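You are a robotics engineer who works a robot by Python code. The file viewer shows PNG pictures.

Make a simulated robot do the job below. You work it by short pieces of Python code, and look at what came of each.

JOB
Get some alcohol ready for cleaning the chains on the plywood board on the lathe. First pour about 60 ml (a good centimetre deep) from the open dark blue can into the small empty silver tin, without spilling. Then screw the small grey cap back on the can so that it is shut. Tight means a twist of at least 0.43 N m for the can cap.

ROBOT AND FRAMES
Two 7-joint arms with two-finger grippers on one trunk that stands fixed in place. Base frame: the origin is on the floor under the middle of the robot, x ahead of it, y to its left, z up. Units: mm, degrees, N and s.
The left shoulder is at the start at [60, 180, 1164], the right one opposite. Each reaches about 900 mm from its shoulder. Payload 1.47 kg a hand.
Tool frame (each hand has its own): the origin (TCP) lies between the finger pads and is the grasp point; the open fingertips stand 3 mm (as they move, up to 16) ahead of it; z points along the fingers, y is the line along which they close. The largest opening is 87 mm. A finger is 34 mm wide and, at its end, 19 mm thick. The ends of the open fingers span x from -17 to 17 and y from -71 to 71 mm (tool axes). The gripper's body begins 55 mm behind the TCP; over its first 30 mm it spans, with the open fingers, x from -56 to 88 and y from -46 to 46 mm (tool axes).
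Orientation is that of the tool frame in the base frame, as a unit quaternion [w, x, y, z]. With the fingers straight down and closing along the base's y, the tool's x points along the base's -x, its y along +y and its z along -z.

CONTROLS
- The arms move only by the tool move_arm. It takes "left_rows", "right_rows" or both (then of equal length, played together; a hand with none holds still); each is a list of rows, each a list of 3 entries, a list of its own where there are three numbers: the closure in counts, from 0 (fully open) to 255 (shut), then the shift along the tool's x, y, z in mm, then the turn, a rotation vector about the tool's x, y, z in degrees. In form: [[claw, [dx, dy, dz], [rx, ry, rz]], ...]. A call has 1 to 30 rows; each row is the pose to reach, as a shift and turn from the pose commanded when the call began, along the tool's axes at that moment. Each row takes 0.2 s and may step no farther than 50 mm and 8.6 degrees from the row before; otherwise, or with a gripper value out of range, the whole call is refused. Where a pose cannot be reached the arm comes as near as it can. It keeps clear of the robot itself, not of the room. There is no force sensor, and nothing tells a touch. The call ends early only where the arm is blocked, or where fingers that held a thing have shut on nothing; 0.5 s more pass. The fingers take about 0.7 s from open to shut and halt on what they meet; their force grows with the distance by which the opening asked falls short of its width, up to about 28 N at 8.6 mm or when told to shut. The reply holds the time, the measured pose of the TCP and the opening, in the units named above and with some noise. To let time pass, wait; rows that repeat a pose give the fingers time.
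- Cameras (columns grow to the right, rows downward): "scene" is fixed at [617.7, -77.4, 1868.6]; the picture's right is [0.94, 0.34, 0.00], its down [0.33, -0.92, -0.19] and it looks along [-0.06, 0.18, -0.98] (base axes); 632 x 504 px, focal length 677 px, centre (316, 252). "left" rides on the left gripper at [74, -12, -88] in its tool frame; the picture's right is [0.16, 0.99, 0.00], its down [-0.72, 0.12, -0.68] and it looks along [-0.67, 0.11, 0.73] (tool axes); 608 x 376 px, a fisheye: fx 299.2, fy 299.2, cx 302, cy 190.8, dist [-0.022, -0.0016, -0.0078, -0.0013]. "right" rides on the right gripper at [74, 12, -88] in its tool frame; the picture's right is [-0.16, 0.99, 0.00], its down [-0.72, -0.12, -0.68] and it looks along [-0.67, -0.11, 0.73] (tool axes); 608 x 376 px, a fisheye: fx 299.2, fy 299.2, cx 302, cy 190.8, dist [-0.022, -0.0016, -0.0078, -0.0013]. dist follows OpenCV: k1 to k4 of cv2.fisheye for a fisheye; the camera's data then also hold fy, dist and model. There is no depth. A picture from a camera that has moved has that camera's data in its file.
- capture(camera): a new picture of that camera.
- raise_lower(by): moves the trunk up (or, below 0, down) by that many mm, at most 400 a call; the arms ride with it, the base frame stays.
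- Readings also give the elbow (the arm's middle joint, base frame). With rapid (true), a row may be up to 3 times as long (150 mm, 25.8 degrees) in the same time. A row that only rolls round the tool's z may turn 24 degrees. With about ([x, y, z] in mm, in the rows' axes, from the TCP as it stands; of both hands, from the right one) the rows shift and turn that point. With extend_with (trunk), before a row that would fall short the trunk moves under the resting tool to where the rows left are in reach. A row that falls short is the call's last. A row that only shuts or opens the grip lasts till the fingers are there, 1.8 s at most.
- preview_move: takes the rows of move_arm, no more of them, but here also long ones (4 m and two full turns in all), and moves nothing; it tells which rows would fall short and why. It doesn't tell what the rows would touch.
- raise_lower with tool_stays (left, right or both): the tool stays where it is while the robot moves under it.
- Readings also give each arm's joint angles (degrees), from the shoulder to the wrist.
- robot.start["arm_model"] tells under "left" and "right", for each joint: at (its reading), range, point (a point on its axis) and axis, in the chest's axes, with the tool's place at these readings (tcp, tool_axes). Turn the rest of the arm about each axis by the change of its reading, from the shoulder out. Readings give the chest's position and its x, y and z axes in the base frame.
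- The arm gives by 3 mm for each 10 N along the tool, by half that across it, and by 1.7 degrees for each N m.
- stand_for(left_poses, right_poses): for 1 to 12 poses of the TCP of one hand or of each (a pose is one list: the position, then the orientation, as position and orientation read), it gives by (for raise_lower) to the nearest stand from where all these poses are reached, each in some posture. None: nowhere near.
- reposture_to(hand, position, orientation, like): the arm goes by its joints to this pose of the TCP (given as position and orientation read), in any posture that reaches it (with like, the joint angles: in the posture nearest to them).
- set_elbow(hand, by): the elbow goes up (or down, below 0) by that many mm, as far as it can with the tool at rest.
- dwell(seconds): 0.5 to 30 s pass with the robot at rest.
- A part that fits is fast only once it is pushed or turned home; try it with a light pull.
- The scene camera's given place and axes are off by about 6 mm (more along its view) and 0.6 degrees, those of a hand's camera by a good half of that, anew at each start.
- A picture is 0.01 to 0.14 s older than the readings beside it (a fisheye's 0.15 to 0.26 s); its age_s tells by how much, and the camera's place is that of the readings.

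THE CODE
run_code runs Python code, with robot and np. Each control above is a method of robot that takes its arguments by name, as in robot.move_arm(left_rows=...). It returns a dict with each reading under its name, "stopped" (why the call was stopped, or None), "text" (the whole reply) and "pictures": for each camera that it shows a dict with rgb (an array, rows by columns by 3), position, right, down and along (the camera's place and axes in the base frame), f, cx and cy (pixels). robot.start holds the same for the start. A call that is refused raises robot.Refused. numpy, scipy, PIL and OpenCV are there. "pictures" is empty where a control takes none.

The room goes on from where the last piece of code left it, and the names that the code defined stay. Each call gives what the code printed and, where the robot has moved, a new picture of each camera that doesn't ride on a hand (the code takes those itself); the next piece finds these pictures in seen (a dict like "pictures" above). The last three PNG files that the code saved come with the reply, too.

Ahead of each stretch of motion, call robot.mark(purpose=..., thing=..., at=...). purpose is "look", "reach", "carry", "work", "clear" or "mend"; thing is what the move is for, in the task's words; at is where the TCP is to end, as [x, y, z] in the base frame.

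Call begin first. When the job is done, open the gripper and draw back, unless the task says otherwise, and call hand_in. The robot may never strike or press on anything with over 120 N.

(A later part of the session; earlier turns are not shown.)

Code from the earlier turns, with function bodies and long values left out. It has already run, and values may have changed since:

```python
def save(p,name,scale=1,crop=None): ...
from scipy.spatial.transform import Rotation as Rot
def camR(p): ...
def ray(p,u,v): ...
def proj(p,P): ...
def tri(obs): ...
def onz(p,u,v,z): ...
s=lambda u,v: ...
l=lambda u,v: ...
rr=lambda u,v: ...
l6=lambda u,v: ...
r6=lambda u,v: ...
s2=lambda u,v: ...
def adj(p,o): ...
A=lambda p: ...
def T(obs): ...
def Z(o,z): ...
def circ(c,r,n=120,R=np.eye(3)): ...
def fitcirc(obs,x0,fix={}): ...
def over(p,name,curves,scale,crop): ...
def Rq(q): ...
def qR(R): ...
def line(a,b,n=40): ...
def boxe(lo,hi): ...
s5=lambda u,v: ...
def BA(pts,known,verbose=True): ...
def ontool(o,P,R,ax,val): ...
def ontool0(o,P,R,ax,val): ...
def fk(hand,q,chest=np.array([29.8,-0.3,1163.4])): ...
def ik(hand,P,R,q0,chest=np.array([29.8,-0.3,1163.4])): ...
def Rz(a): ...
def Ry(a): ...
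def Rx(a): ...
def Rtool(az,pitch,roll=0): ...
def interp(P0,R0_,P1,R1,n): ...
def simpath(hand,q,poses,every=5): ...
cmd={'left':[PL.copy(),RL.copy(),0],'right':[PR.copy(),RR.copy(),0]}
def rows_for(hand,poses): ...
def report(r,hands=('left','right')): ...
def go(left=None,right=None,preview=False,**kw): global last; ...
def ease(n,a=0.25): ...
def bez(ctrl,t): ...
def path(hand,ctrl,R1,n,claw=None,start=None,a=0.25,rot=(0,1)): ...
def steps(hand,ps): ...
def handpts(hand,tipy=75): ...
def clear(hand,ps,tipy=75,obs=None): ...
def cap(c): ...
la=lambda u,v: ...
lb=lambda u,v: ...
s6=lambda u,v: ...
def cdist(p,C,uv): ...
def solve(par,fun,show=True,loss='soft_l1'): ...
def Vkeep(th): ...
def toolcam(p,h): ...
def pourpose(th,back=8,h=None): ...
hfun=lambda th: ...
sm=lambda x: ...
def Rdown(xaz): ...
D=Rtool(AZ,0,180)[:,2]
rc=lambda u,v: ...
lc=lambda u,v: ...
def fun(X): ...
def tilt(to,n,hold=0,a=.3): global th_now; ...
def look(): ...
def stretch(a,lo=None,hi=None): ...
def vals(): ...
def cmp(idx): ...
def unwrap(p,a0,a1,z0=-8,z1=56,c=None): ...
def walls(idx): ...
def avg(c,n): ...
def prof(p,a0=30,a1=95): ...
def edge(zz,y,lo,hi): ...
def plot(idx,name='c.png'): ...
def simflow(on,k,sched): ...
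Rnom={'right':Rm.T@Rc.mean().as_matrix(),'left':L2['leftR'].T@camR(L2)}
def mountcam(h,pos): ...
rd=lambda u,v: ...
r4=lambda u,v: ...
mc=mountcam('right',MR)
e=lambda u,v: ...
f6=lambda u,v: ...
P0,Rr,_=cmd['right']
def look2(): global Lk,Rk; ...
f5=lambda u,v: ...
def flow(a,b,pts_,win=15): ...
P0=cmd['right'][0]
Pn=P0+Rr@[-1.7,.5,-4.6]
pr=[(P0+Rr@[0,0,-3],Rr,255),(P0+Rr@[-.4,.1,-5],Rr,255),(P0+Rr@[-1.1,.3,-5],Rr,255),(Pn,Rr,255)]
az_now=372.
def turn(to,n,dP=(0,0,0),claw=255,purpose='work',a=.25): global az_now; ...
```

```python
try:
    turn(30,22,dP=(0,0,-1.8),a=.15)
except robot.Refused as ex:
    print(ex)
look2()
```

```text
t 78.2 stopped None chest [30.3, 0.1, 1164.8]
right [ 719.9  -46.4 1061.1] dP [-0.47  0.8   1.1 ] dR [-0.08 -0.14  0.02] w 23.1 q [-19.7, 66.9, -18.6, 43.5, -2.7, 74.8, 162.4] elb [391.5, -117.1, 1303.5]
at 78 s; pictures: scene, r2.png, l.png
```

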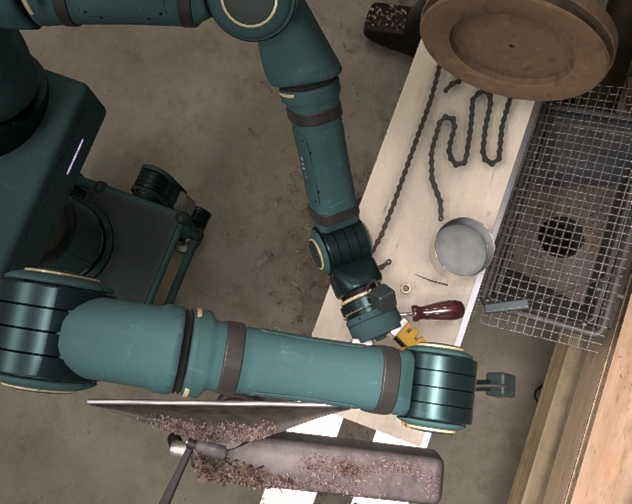

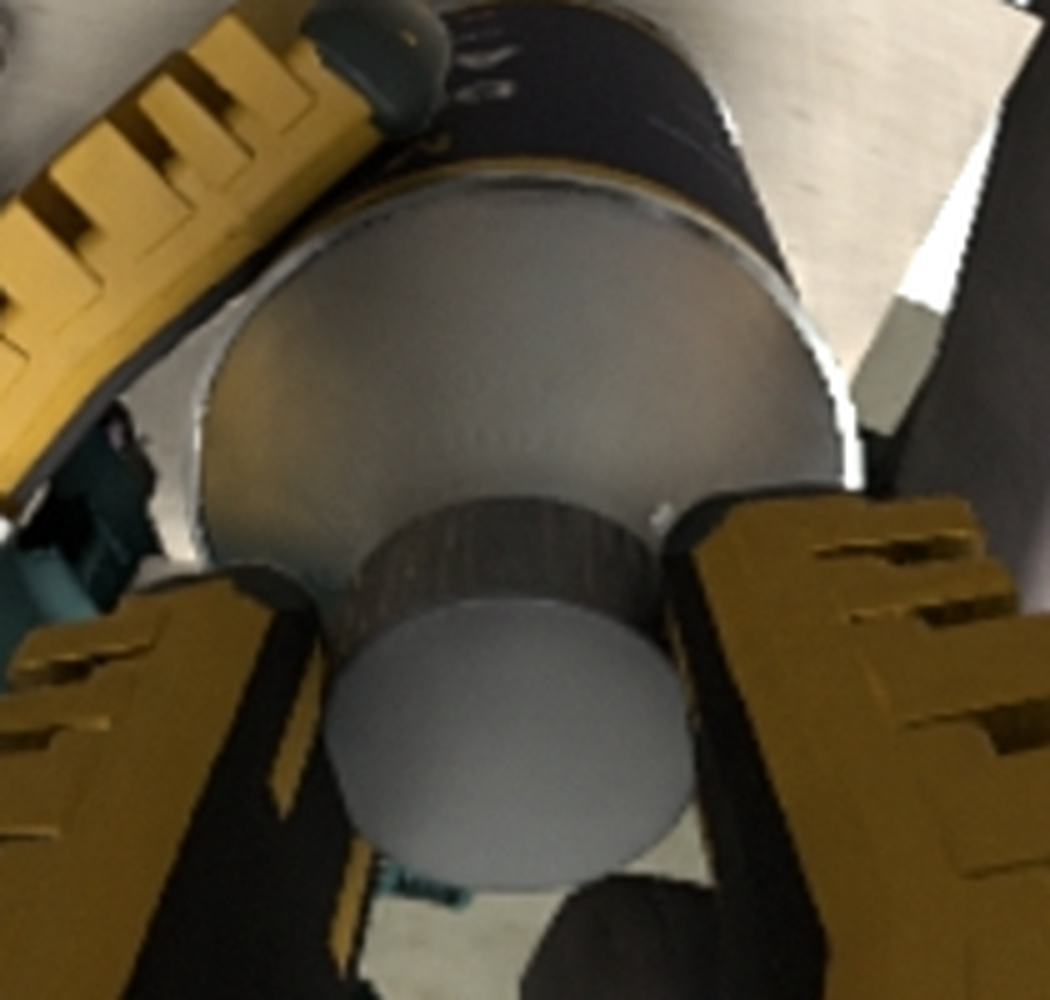

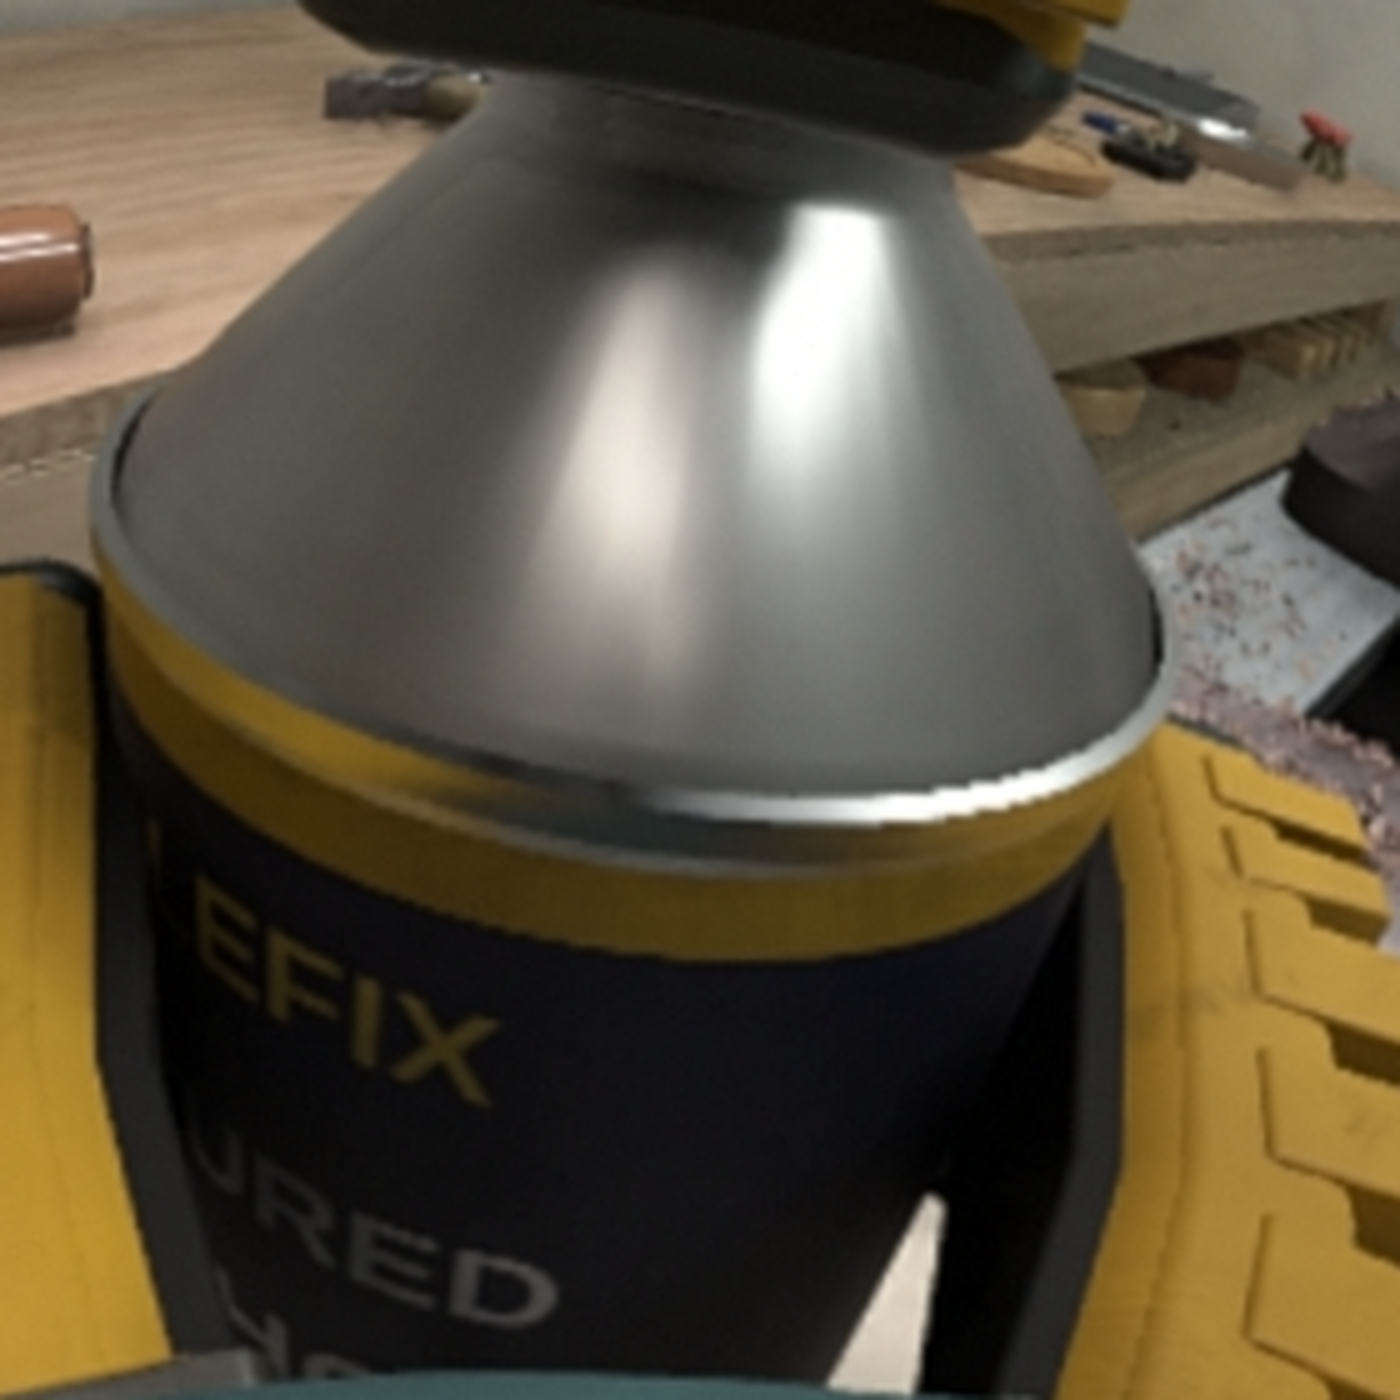

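```python
P0,R0c,_=cmd['right']
pr=[(P0,R0c,120)]+[(P0+np.array([.8,0,1.3])*t,Rdown(30+330*t),120) for t in ease(18,.18)]
print(steps('right',pr))
robot.mark(purpose='work',thing='small grey cap',at=[float(v) for v in pr[-1][0]])
r=go(right=pr);az_now=360.;report(r,['left']);look2()
```

```text
[ 0.1 22.3]
t 82.8 stopped None chest [29.5, -0.5, 1164.6]
right [ 720.1  -47.2 1059.6] dP [-1.07 -0.   -1.7 ] dR [ 0.23 -0.    0.  ] w 47.2 q [-3.4, 68.7, 28.9, 42.6, -46.3, 82.1, -152.7] elb [410.3, -180.6, 1273.4]
t 82.8 stopped None chest [29.5, -0.5, 1164.6]
left [715.7 -42.3 985.7] dP [-1.4   0.37  1.7 ] dR [-0.17 -0.19 -0.08] w 58.7 q [18.9, 74.6, 29.9, 86.6, 117.0, 40.8, -10.3] elb [403.2, 293.3, 1193.2]
at 83 s; pictures: scene, r2.png, l.png
```

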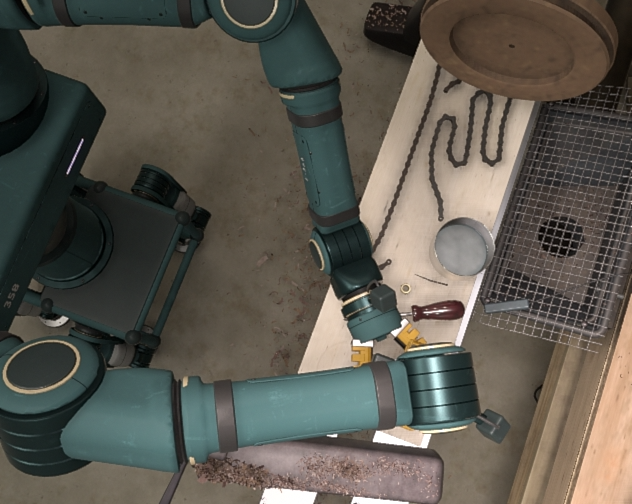

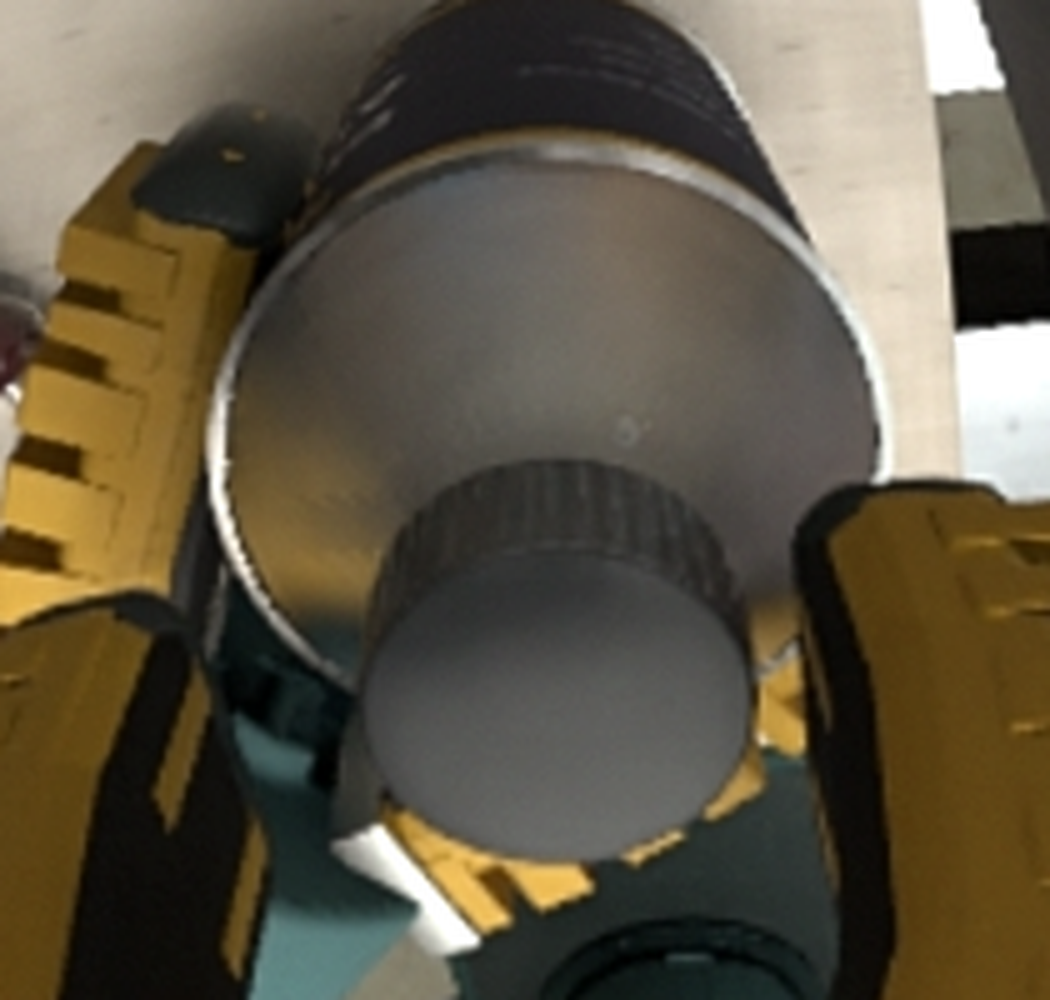

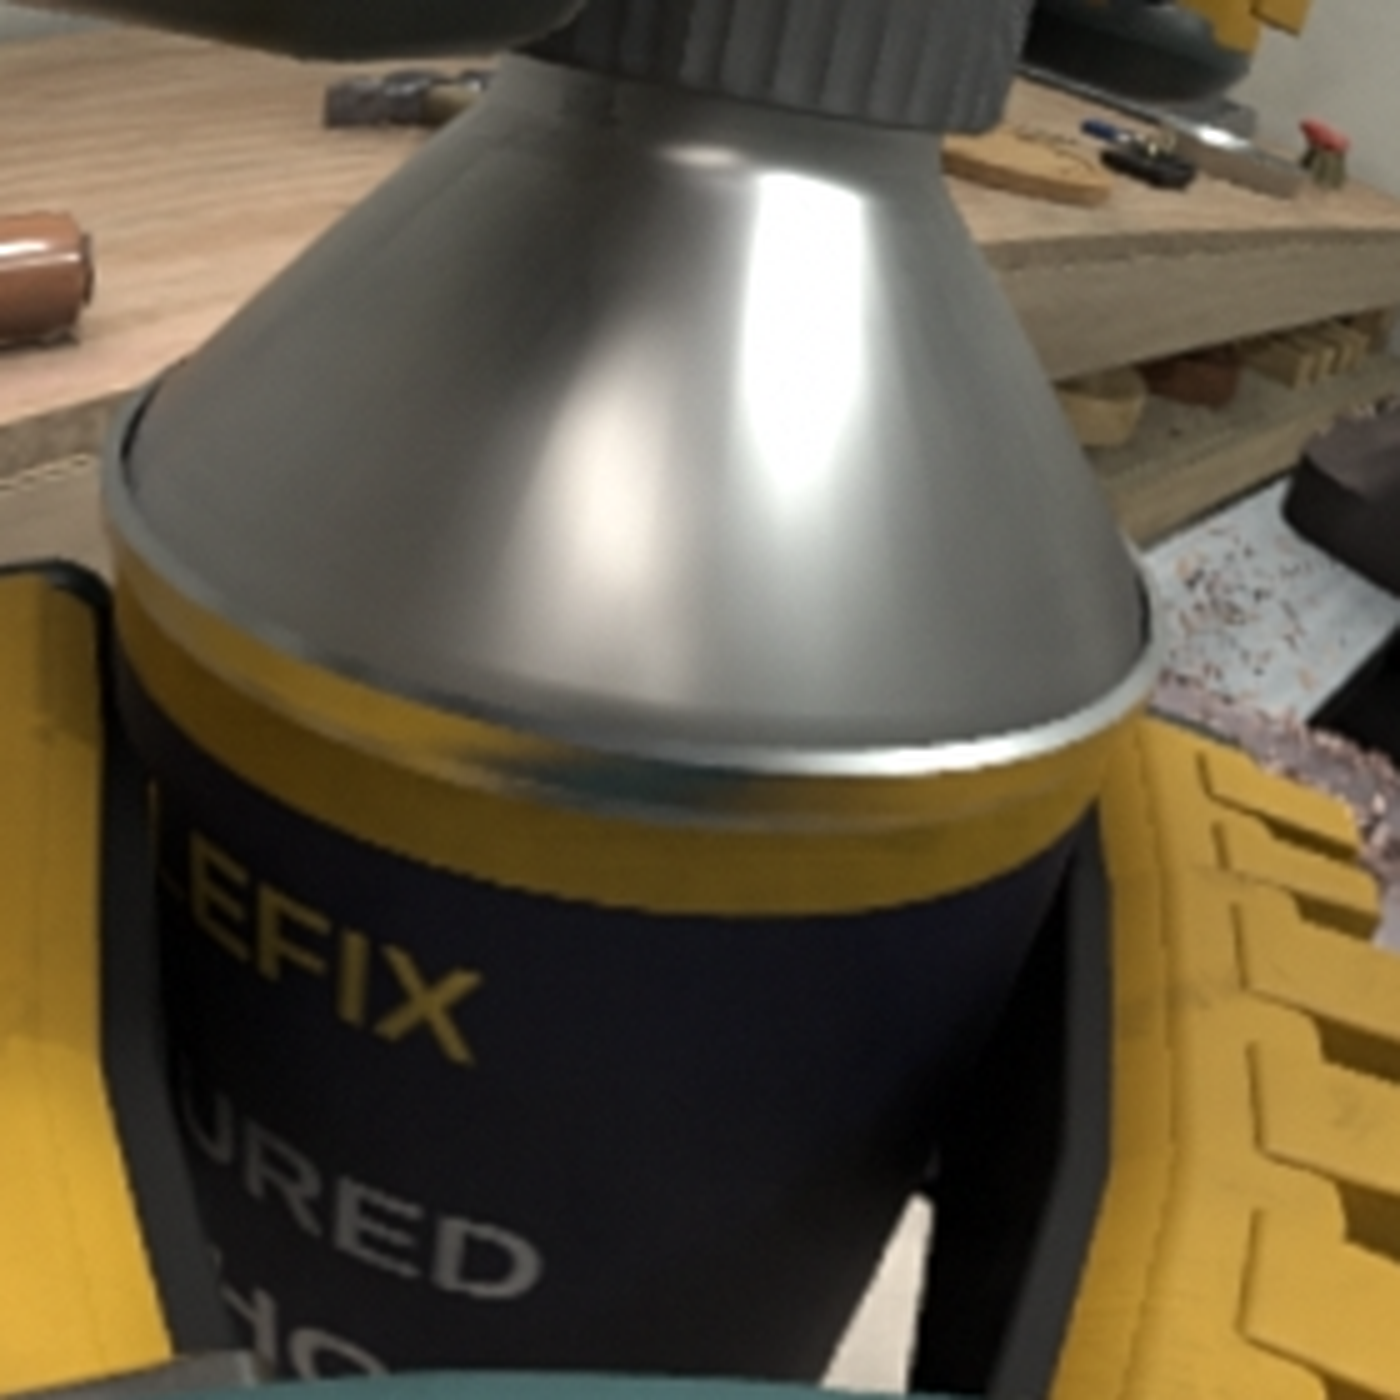

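```python
ml=mountcam('left',[70,-9,-82])
g5=lambda u,v:(180+u/5,v/5)
def canfit(rimp,lab,neck):
    def f(Y):
        Rt=Rot.from_rotvec(np.radians([0,*Y['t']])).as_matrix();ax=Rt[:,0];Rc_=Rt@Ry(90)
        return [cdist(ml,circ(Y['c'],35.6,360,Rc_),[g5(*q) for q in rimp]),cdist(ml,circ(Y['c']-9.2*ax,35.2,360,Rc_),[g5(*q) for q in lab]),cdist(ml,circ(Y['c']+23.6*ax,13.9,360,Rc_),[g5(*q) for q in neck]),Y['t']/3]
    return solve(dict(c=[30,0,3],t=[0,0]),f)
canfit([(78,520),(1203,710),(800,875),(400,778),(150,640),(1100,820),(130,412)],[(780,1015),(400,942),(1050,935)],[(503,105),(978,190),(800,212)])
canfit([(102,470),(1160,640),(800,770),(400,688),(170,570),(1080,725),(150,380)],[(780,914),(400,855),(1030,850)],[(492,82),(942,165),(790,172)])
Yc2=solve(dict(c=[0,0,4],t=[0,0]),lambda Y:(lambda Rt:[cdist(mc,circ(Y['c'],16.0,360,Rt),[f5(362,705),f5(755,700),f5(558,863),f5(556,546),f5(430,822),f5(690,818),f5(430,585),f5(680,583)]),cdist(mc,circ(Y['c']+Rt@[0,0,14.8],16.0,360,Rt),[f5(558,458),f5(450,488),f5(670,490)]),Y['t']/3])(Rot.from_rotvec(np.radians([*Y['t'],0])).as_matrix()))
save(Lk,'l.png',2);save(Rk,'r.png',2)
```

```text
cost 6.1 n 15
c [30.05  1.21  3.68] +- [0.3 0.2 0.4]
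t [0.42 0.97] +- [0.9 0.6]
cost 4.2 n 15
c [30.04  0.46 10.21] +- [0.3 0.2 0.4]
t [-0.9   0.39] +- [0.8 0.6]
cost 0.3 n 13
c [2.36 4.37 5.62] +- [0.6 0.2 1. ]
t [-0.22 -0.76] +- [1.7 1.2]
at 83 s; pictures: l.png, r.png
```

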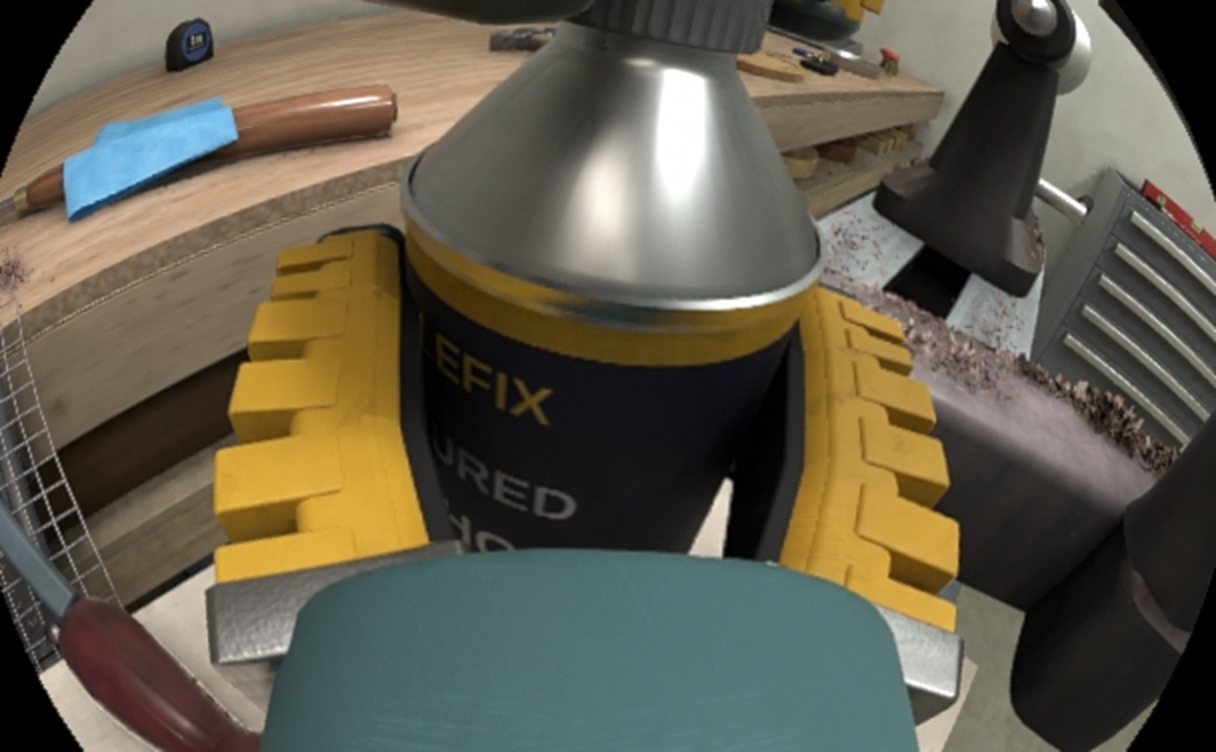

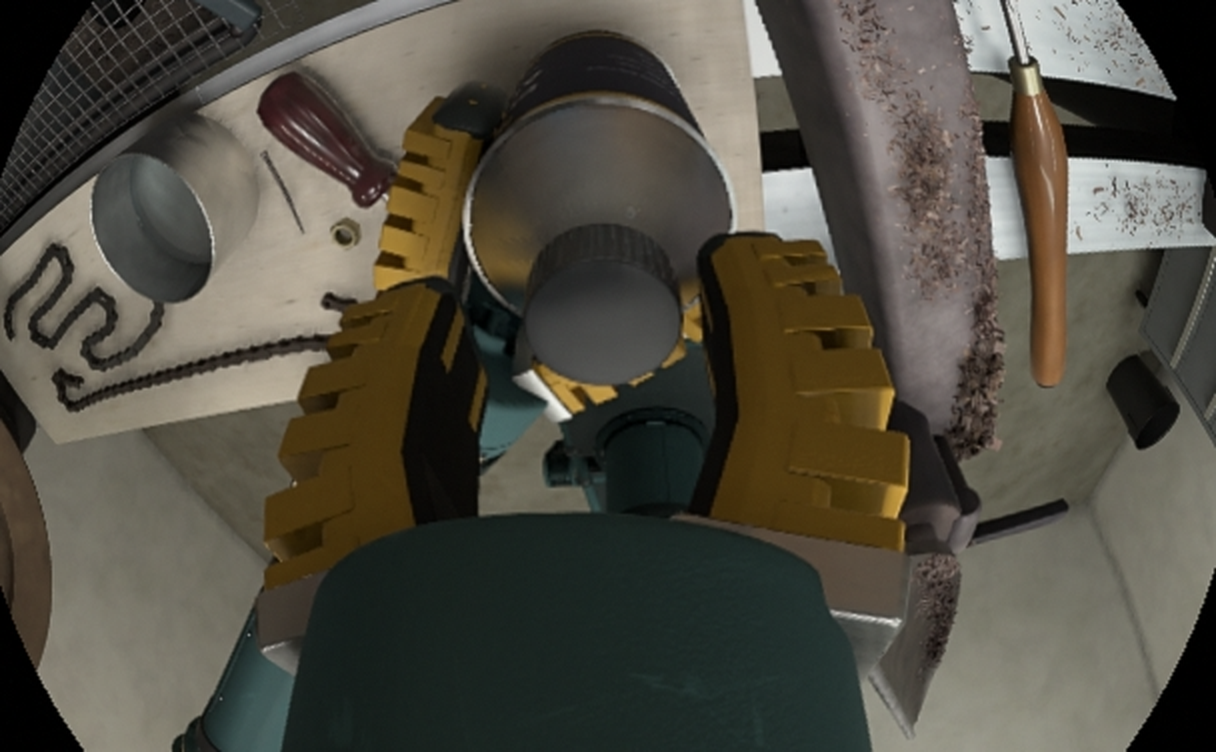

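```python
PLc,RLc,_=cmd['left'];P0,R0c,_=cmd['right']
d1=np.array([0,0,-.8]);G3=PLc+12*D+d1
pl=[(PLc+d1,RLc,255),(PLc+d1,RLc,10)]+[(PLc+d1+12*D*t,RLc,10) for t in (.25,.7,1,1)]+[(G3,RLc,255)]
pr=[(P0+np.array([3.2,-4.3,-.5])*t,R0c,120) for t in (0,0,.25,.7,1,1,1)]
robot.mark(purpose='mend',thing='dark blue can',at=[float(v) for v in G3])
r=go(left=pl,right=pr);look2()
```

```text
t 85.5 stopped None chest [29.7, -0.4, 1164.6]
left [724.3 -52.5 984.1] dP [-0.98 -1.05  0.9 ] dR [ 0.15 -0.06 -0.18] w 69.7 q [17.6, 75.5, 29.9, 84.3, 117.0, 39.6, -9.5] elb [409.4, 286.4, 1191.7]
right [ 723.3  -49.9 1060. ] dP [-1.07  1.6  -0.8 ] dR [ 0.11 -0.   -0.23] w 47.2 q [-3.4, 69.1, 28.8, 41.5, -46.3, 82.5, -153.3] elb [409.0, -177.5, 1268.6]
at 86 s; pictures: scene, r2.png, l.png
```

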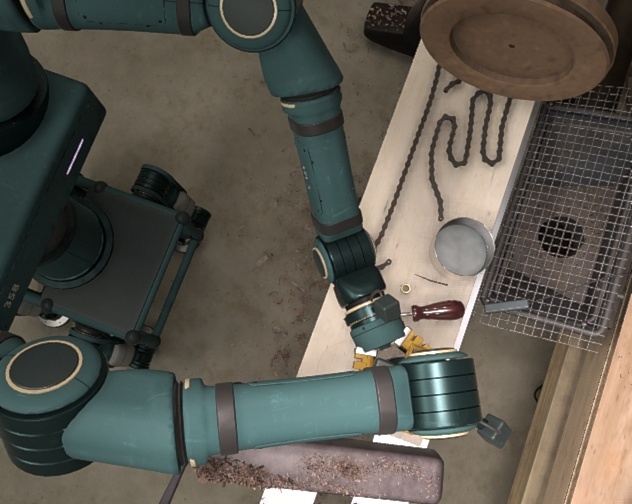

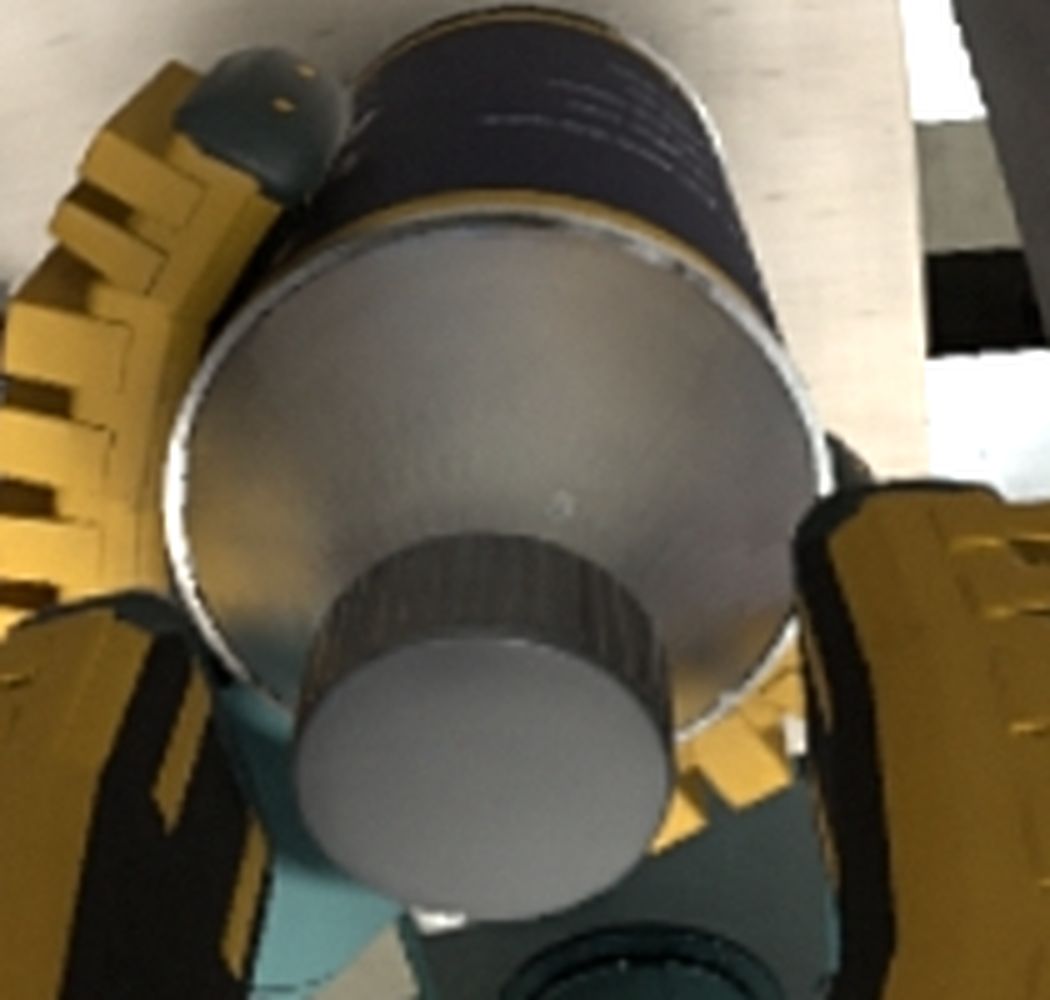

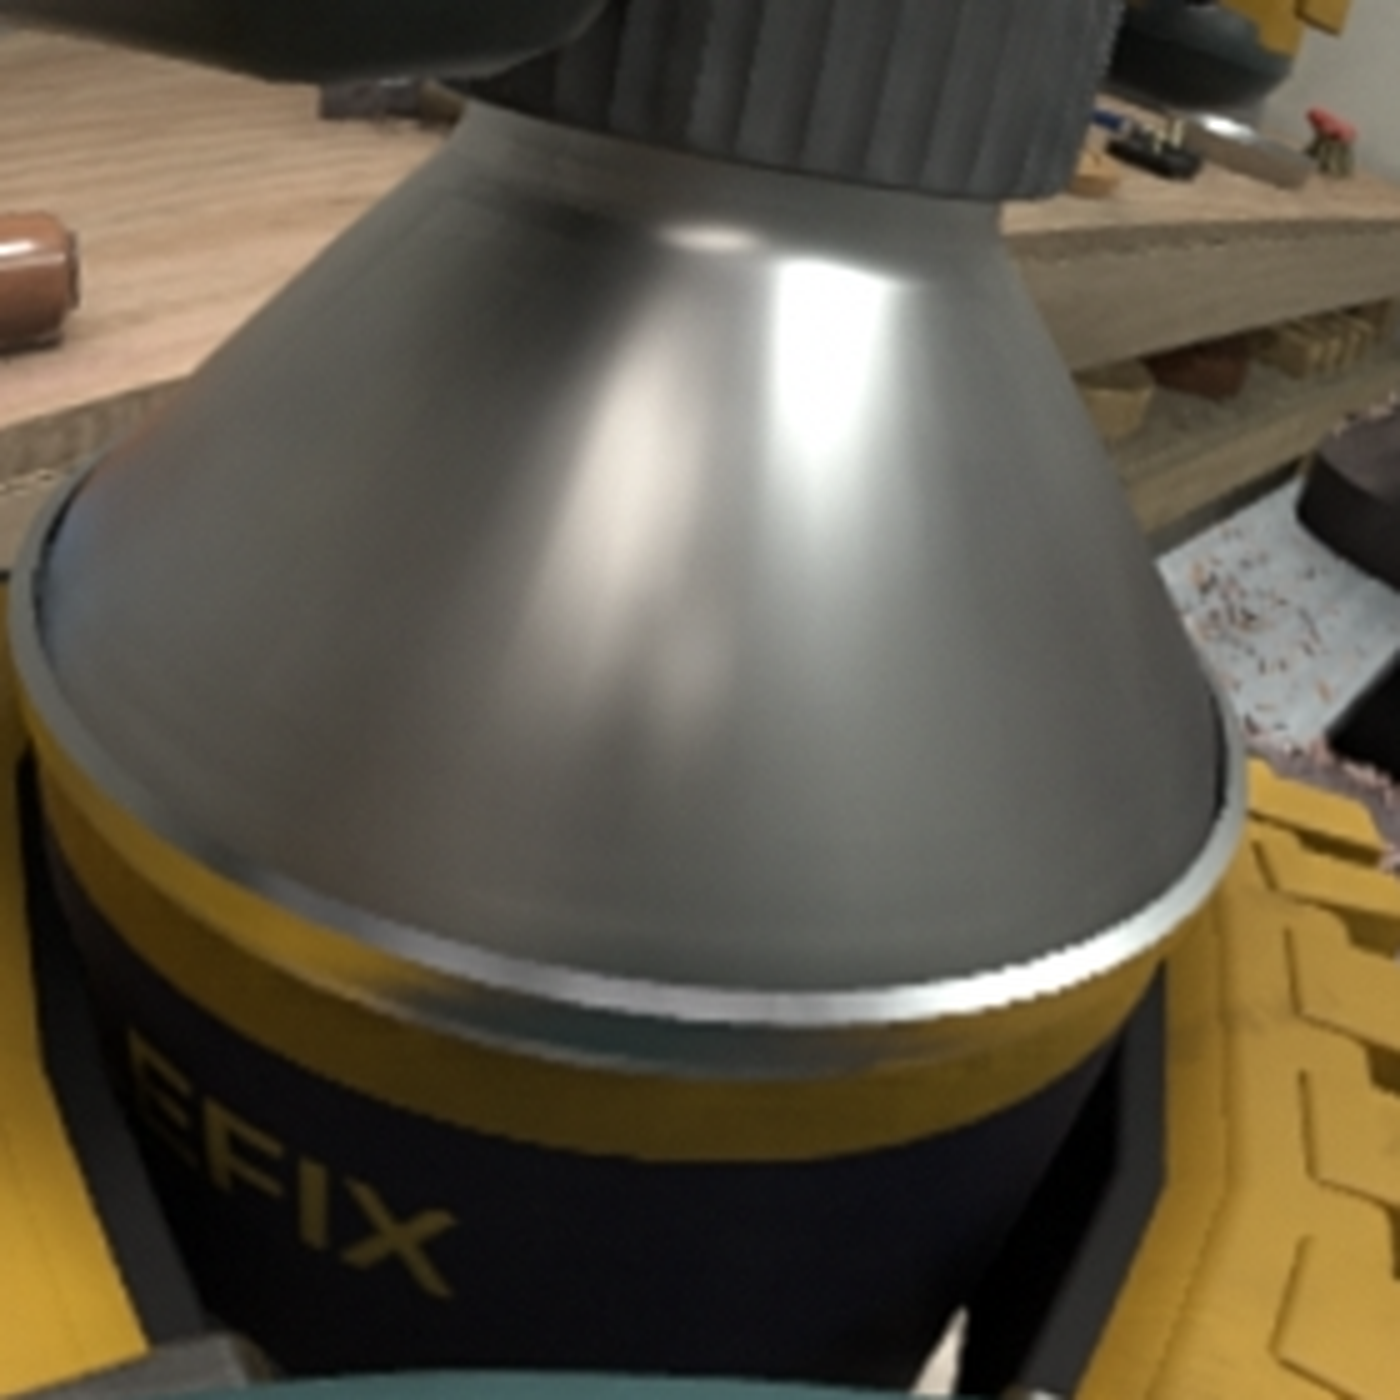

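```python
canfit([(8,610),(1250,790),(800,1022),(400,935),(100,775),(1150,950),(70,475)],[(760,1162),(400,1110),(1050,1085)],[(455,130),(1000,230),(800,257)])
Yc2=solve(dict(c=[0,0,4],t=[0,0]),lambda Y:(lambda Rt:[cdist(mc,circ(Y['c'],16.0,360,Rt),[f5(294,770),f5(673,775),f5(485,920),f5(483,636),f5(360,882),f5(610,882),f5(360,668),f5(610,672)]),cdist(mc,circ(Y['c']+Rt@[0,0,14.8],16.0,360,Rt),[f5(488,532),f5(385,558),f5(595,562)]),Y['t']/3])(Rot.from_rotvec(np.radians([*Y['t'],0])).as_matrix()))
Lq=cap('left');print(flow(Lk,Lq,[(262,248),(243,240),(225,226)]))
```

```text
cost 6.0 n 15
c [30.33  0.16 -6.57] +- [0.2 0.2 0.3]
t [-0.54  0.52] +- [0.8 0.5]
cost 0.3 n 13
c [-3.62 -2.96  4.87] +- [0.7 0.3 1. ]
t [0.35 1.48] +- [1.6 1.2]
[[ 0.02 -0.01]
 [-0.01  0.08]
 [-0.03 -0.06]]
at 86 s; pictures: none, as the robot has not moved
```

```python
P0,R0c,_=cmd['right'];P1=P0+[-2.8,3.3,-.6]
pr=[((P0+P1)/2,R0c,120),(P1,R0c,140),(P1,R0c,255)]+[(P1+np.array([0,0,-1.6])*t,Rdown(360-185*t),255) for t in ease(17,.15)]
print(steps('right',pr))
robot.mark(purpose='work',thing='small grey cap',at=[float(v) for v in pr[-1][0]])
r=go(right=pr);az_now=175.;report(r,['left']);look2()
print(flow(Lq,Lk,[(262,248),(243,240),(225,226)]))
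```

```text
[ 2.2 12.7]
t 90.7 stopped None chest [29.3, 0.5, 1163.3]
right [ 721.2  -49.8 1062.7] dP [-0.37 -1.6   4.1 ] dR [-0.25 -0.56  0.87] w 21.9 q [-11.4, 66.1, 5.1, 42.7, -25.1, 77.1, 24.7] elb [402.2, -151.2, 1296.3]
t 90.7 stopped None chest [29.3, 0.5, 1163.3]
left [721.5 -51.5 983.5] dP [-3.78 -0.05  0.3 ] dR [ 0.2   0.27 -0.47] w 62.4 q [17.9, 75.3, 29.9, 84.6, 116.1, 39.5, -8.7] elb [411.5, 289.1, 1187.8]
[[ 48.49  -1.25]
 [ 13.71  -5.65]
 [ 25.18 -14.76]]
at 91 s; pictures: scene, r2.png, l.png
```

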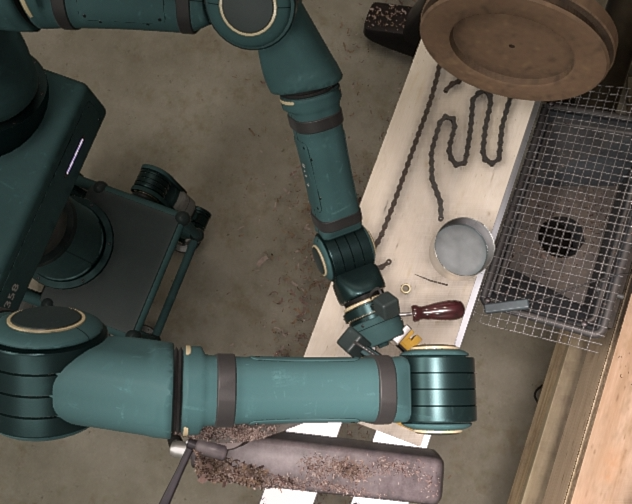

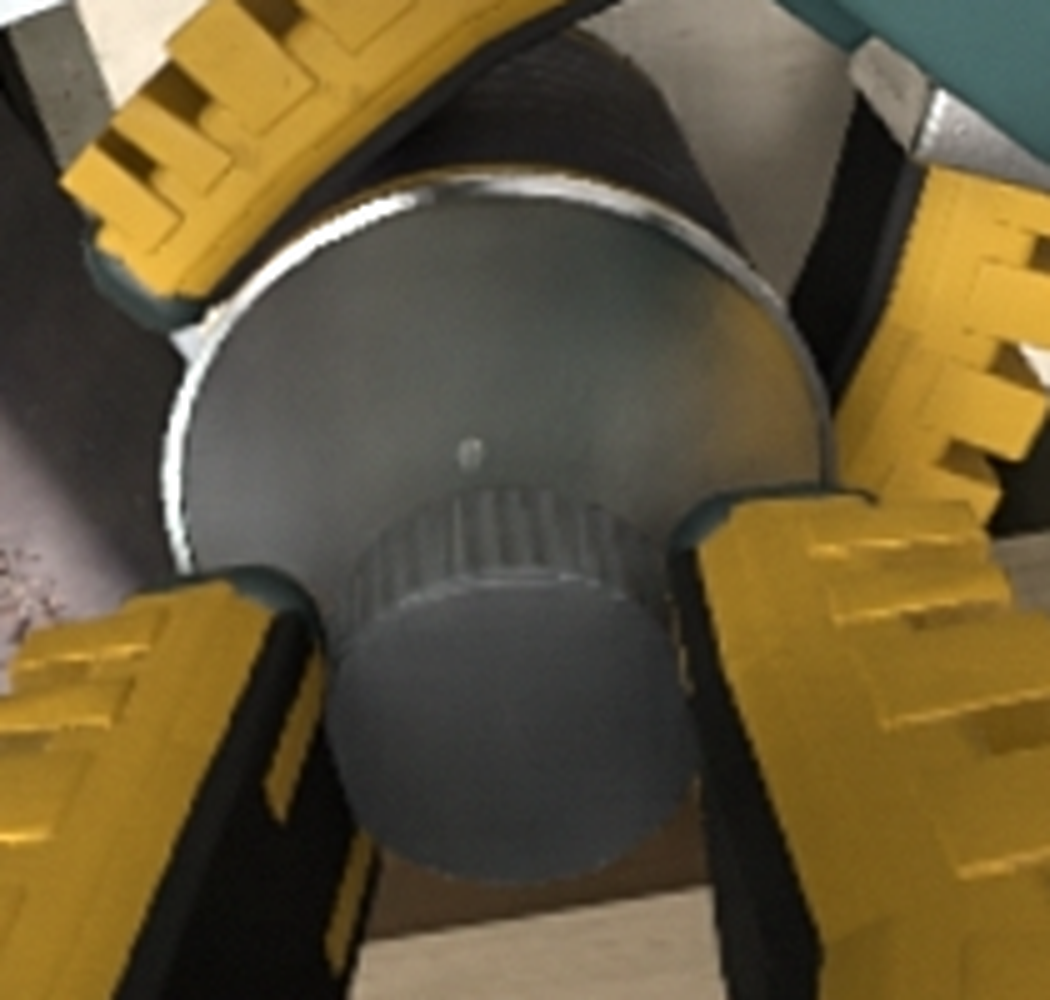

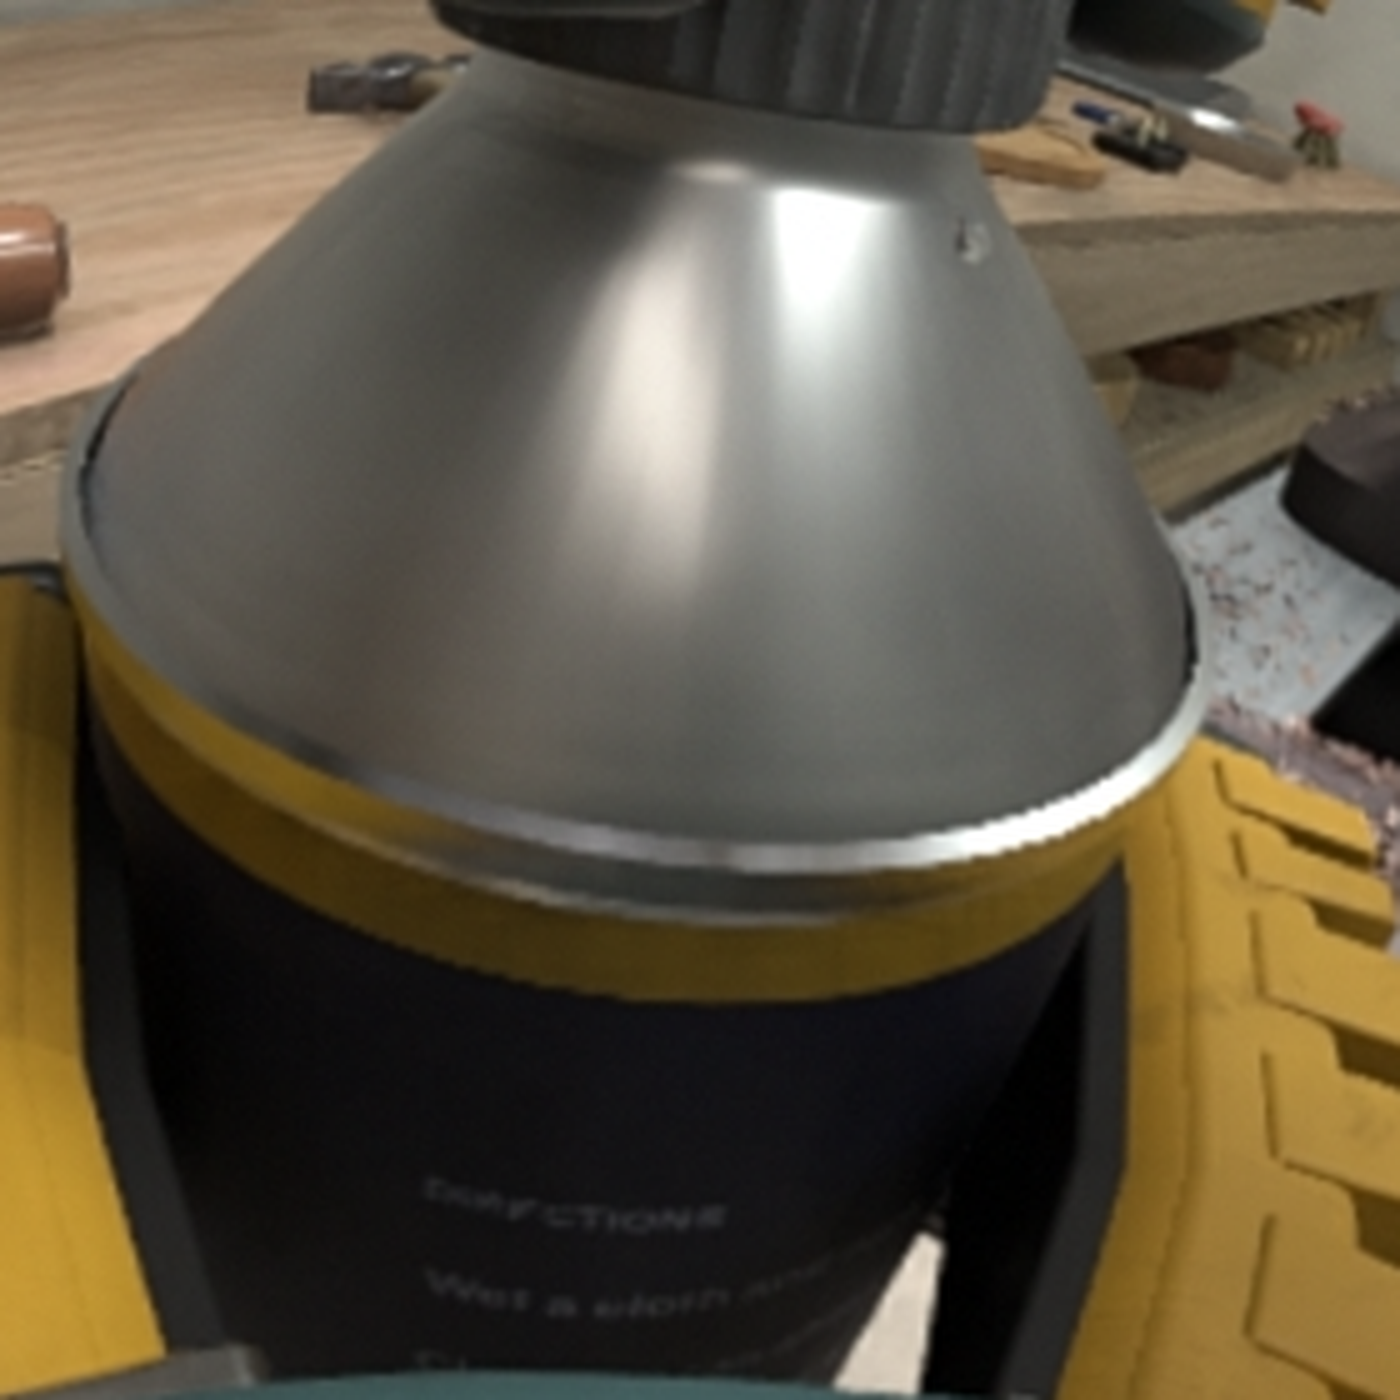

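```python
Ra,La=Rk,Lk
Rb,Lb=cap('right'),cap('left')
canfit([(58,510),(1212,680),(800,870),(400,790),(130,630),(1100,815),(115,385)],[(760,1001),(400,945),(1050,920)],[(470,75),(977,150),(800,187)])
print(np.degrees(Rot.from_matrix(camR(Rb)@camR(Ra).T).as_rotvec()),np.degrees(Rot.from_matrix(camR(Rb)@(cmd['right'][1]@Rnom['right']).T).as_rotvec()))
print(flow(La,Lb,[(285,242),(315,243),(270,257),(95,20),(250,18),(445,27)]))
save(Lb,'l.png',2);save(Rb,'r.png',2)
def dropaz(u,v,c,az):
    o,d=ray(mc,*f5(u,v));ss=np.linspace(80,200,1200);P=o+d*ss[:,None];rr_=np.hypot(P[:,0]-c[0],P[:,1]-c[1]);cone=13.9+(P[:,2]-(c[2]+14.8+4.4))*21.3/23.6
    i=np.argmax(rr_<cone);a=np.degrees(np.arctan2(P[i,1]-c[1],P[i,0]-c[0]));print('r',rr_[i],'in tool',a,'world',az-a)
dropaz(660,517,[-.4,0,4.2],30);dropaz(628,432,[2.4,4.4,5.6],0);dropaz(562,507,[-3.6,-3,4.9],0);dropaz(471,454,[-.8,-.6,4.8],175.9)
```

```text
cost 4.9 n 15
c [32.71  0.31  2.57] +- [0.3 0.2 0.4]
t [ 3.39 -0.18] +- [0.9 0.5]
[-0. -0.  0.] [-0.14 -0.43  0.83]
[[-0.03  0.01]
 [ 0.06 -0.02]
 [-0.05  0.02]
 [ 0.02 -0.02]
 [-0.06  0.  ]
 [ 0.02 -0.03]]
r 16.584573074922677 in tool 61.65974415851003 world -31.65974415851003
r 16.063377477821252 in tool 31.8997535832781 world -31.8997535832781
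r 16.12326562833008 in tool 34.08409004870064 world -34.08409004870064
r 16.871376279621735 in tool -1.6339165877228365 world 177.53391658772284
at 91 s; pictures: l.png, r.png
```

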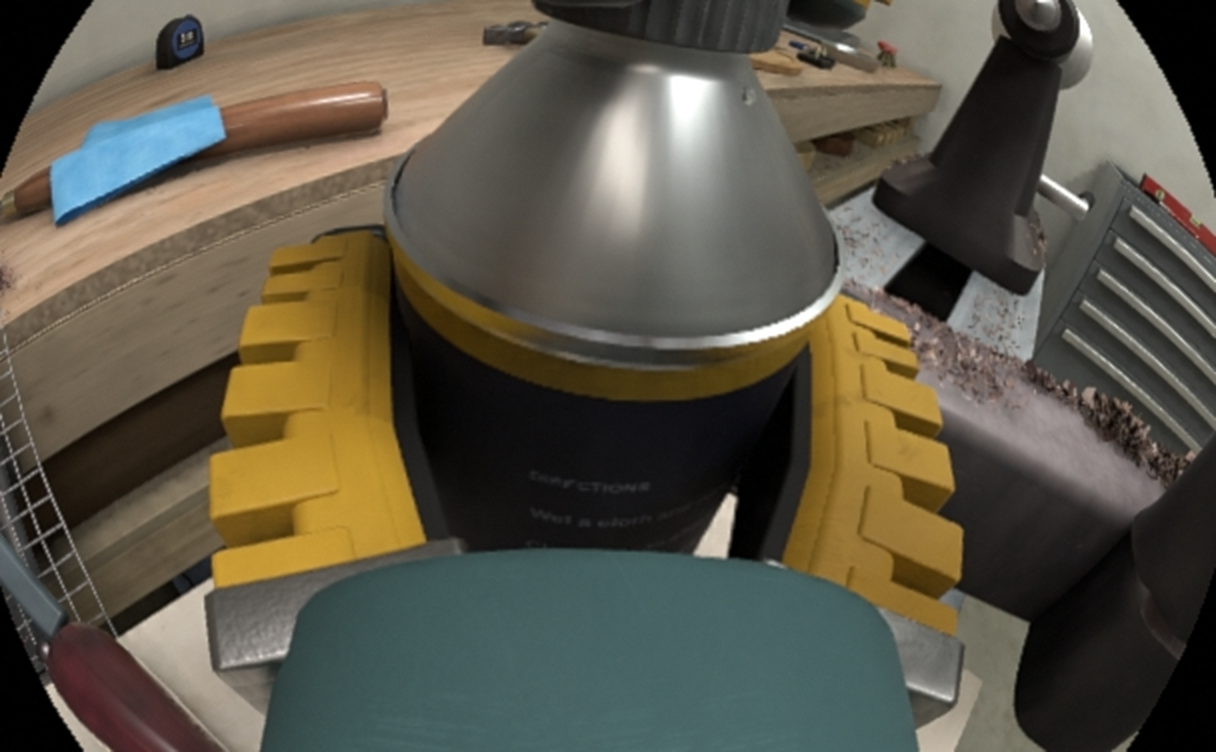

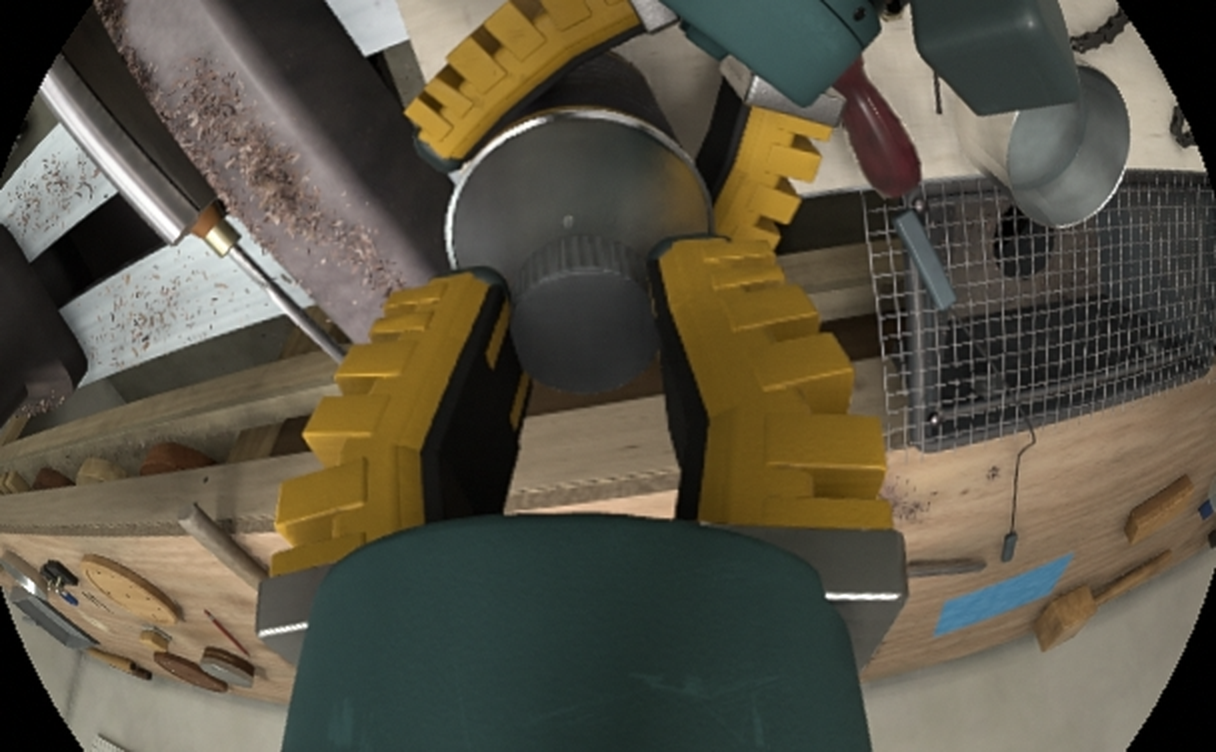

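```python
PLc,RLc,_=cmd['left'];P0,R0c,_=cmd['right'];P1=np.array([728.6,-59.4,1060.])
tt_=[0]+list(ease(6))
pl=[(PLc,RLc,0)]*7
pr=[(P0+[0,0,1.5],R0c,255)]+[(P0+[0,0,1.5]+(P1-P0-[0,0,1.5])*t,R0c,255) for t in ease(6)]
robot.mark(purpose='mend',thing='dark blue can',at=[float(v) for v in P1])
r=go(left=pl,right=pr);look2();save(Rk,'r.png',2)
```

```text
t 92.3 stopped None chest [29.8, 0.7, 1163.3]
left [723.6 -52.4 984.3] dP [-1.68 -0.95  1.1 ] dR [-0.4   0.09 -0.08] w 87.2 q [17.7, 75.7, 30.1, 84.1, 116.8, 39.8, -9.1] elb [407.1, 286.7, 1188.2]
right [ 726.5  -56.9 1060.3] dP [-2.1  2.5  0.3] dR [ 0.35  0.21 -0.04] w 20.0 q [-10.5, 67.7, 5.2, 39.1, -24.4, 79.2, 23.6] elb [405.5, -152.9, 1284.2]
at 92 s; pictures: scene, r2.png, l.png, r.png
```

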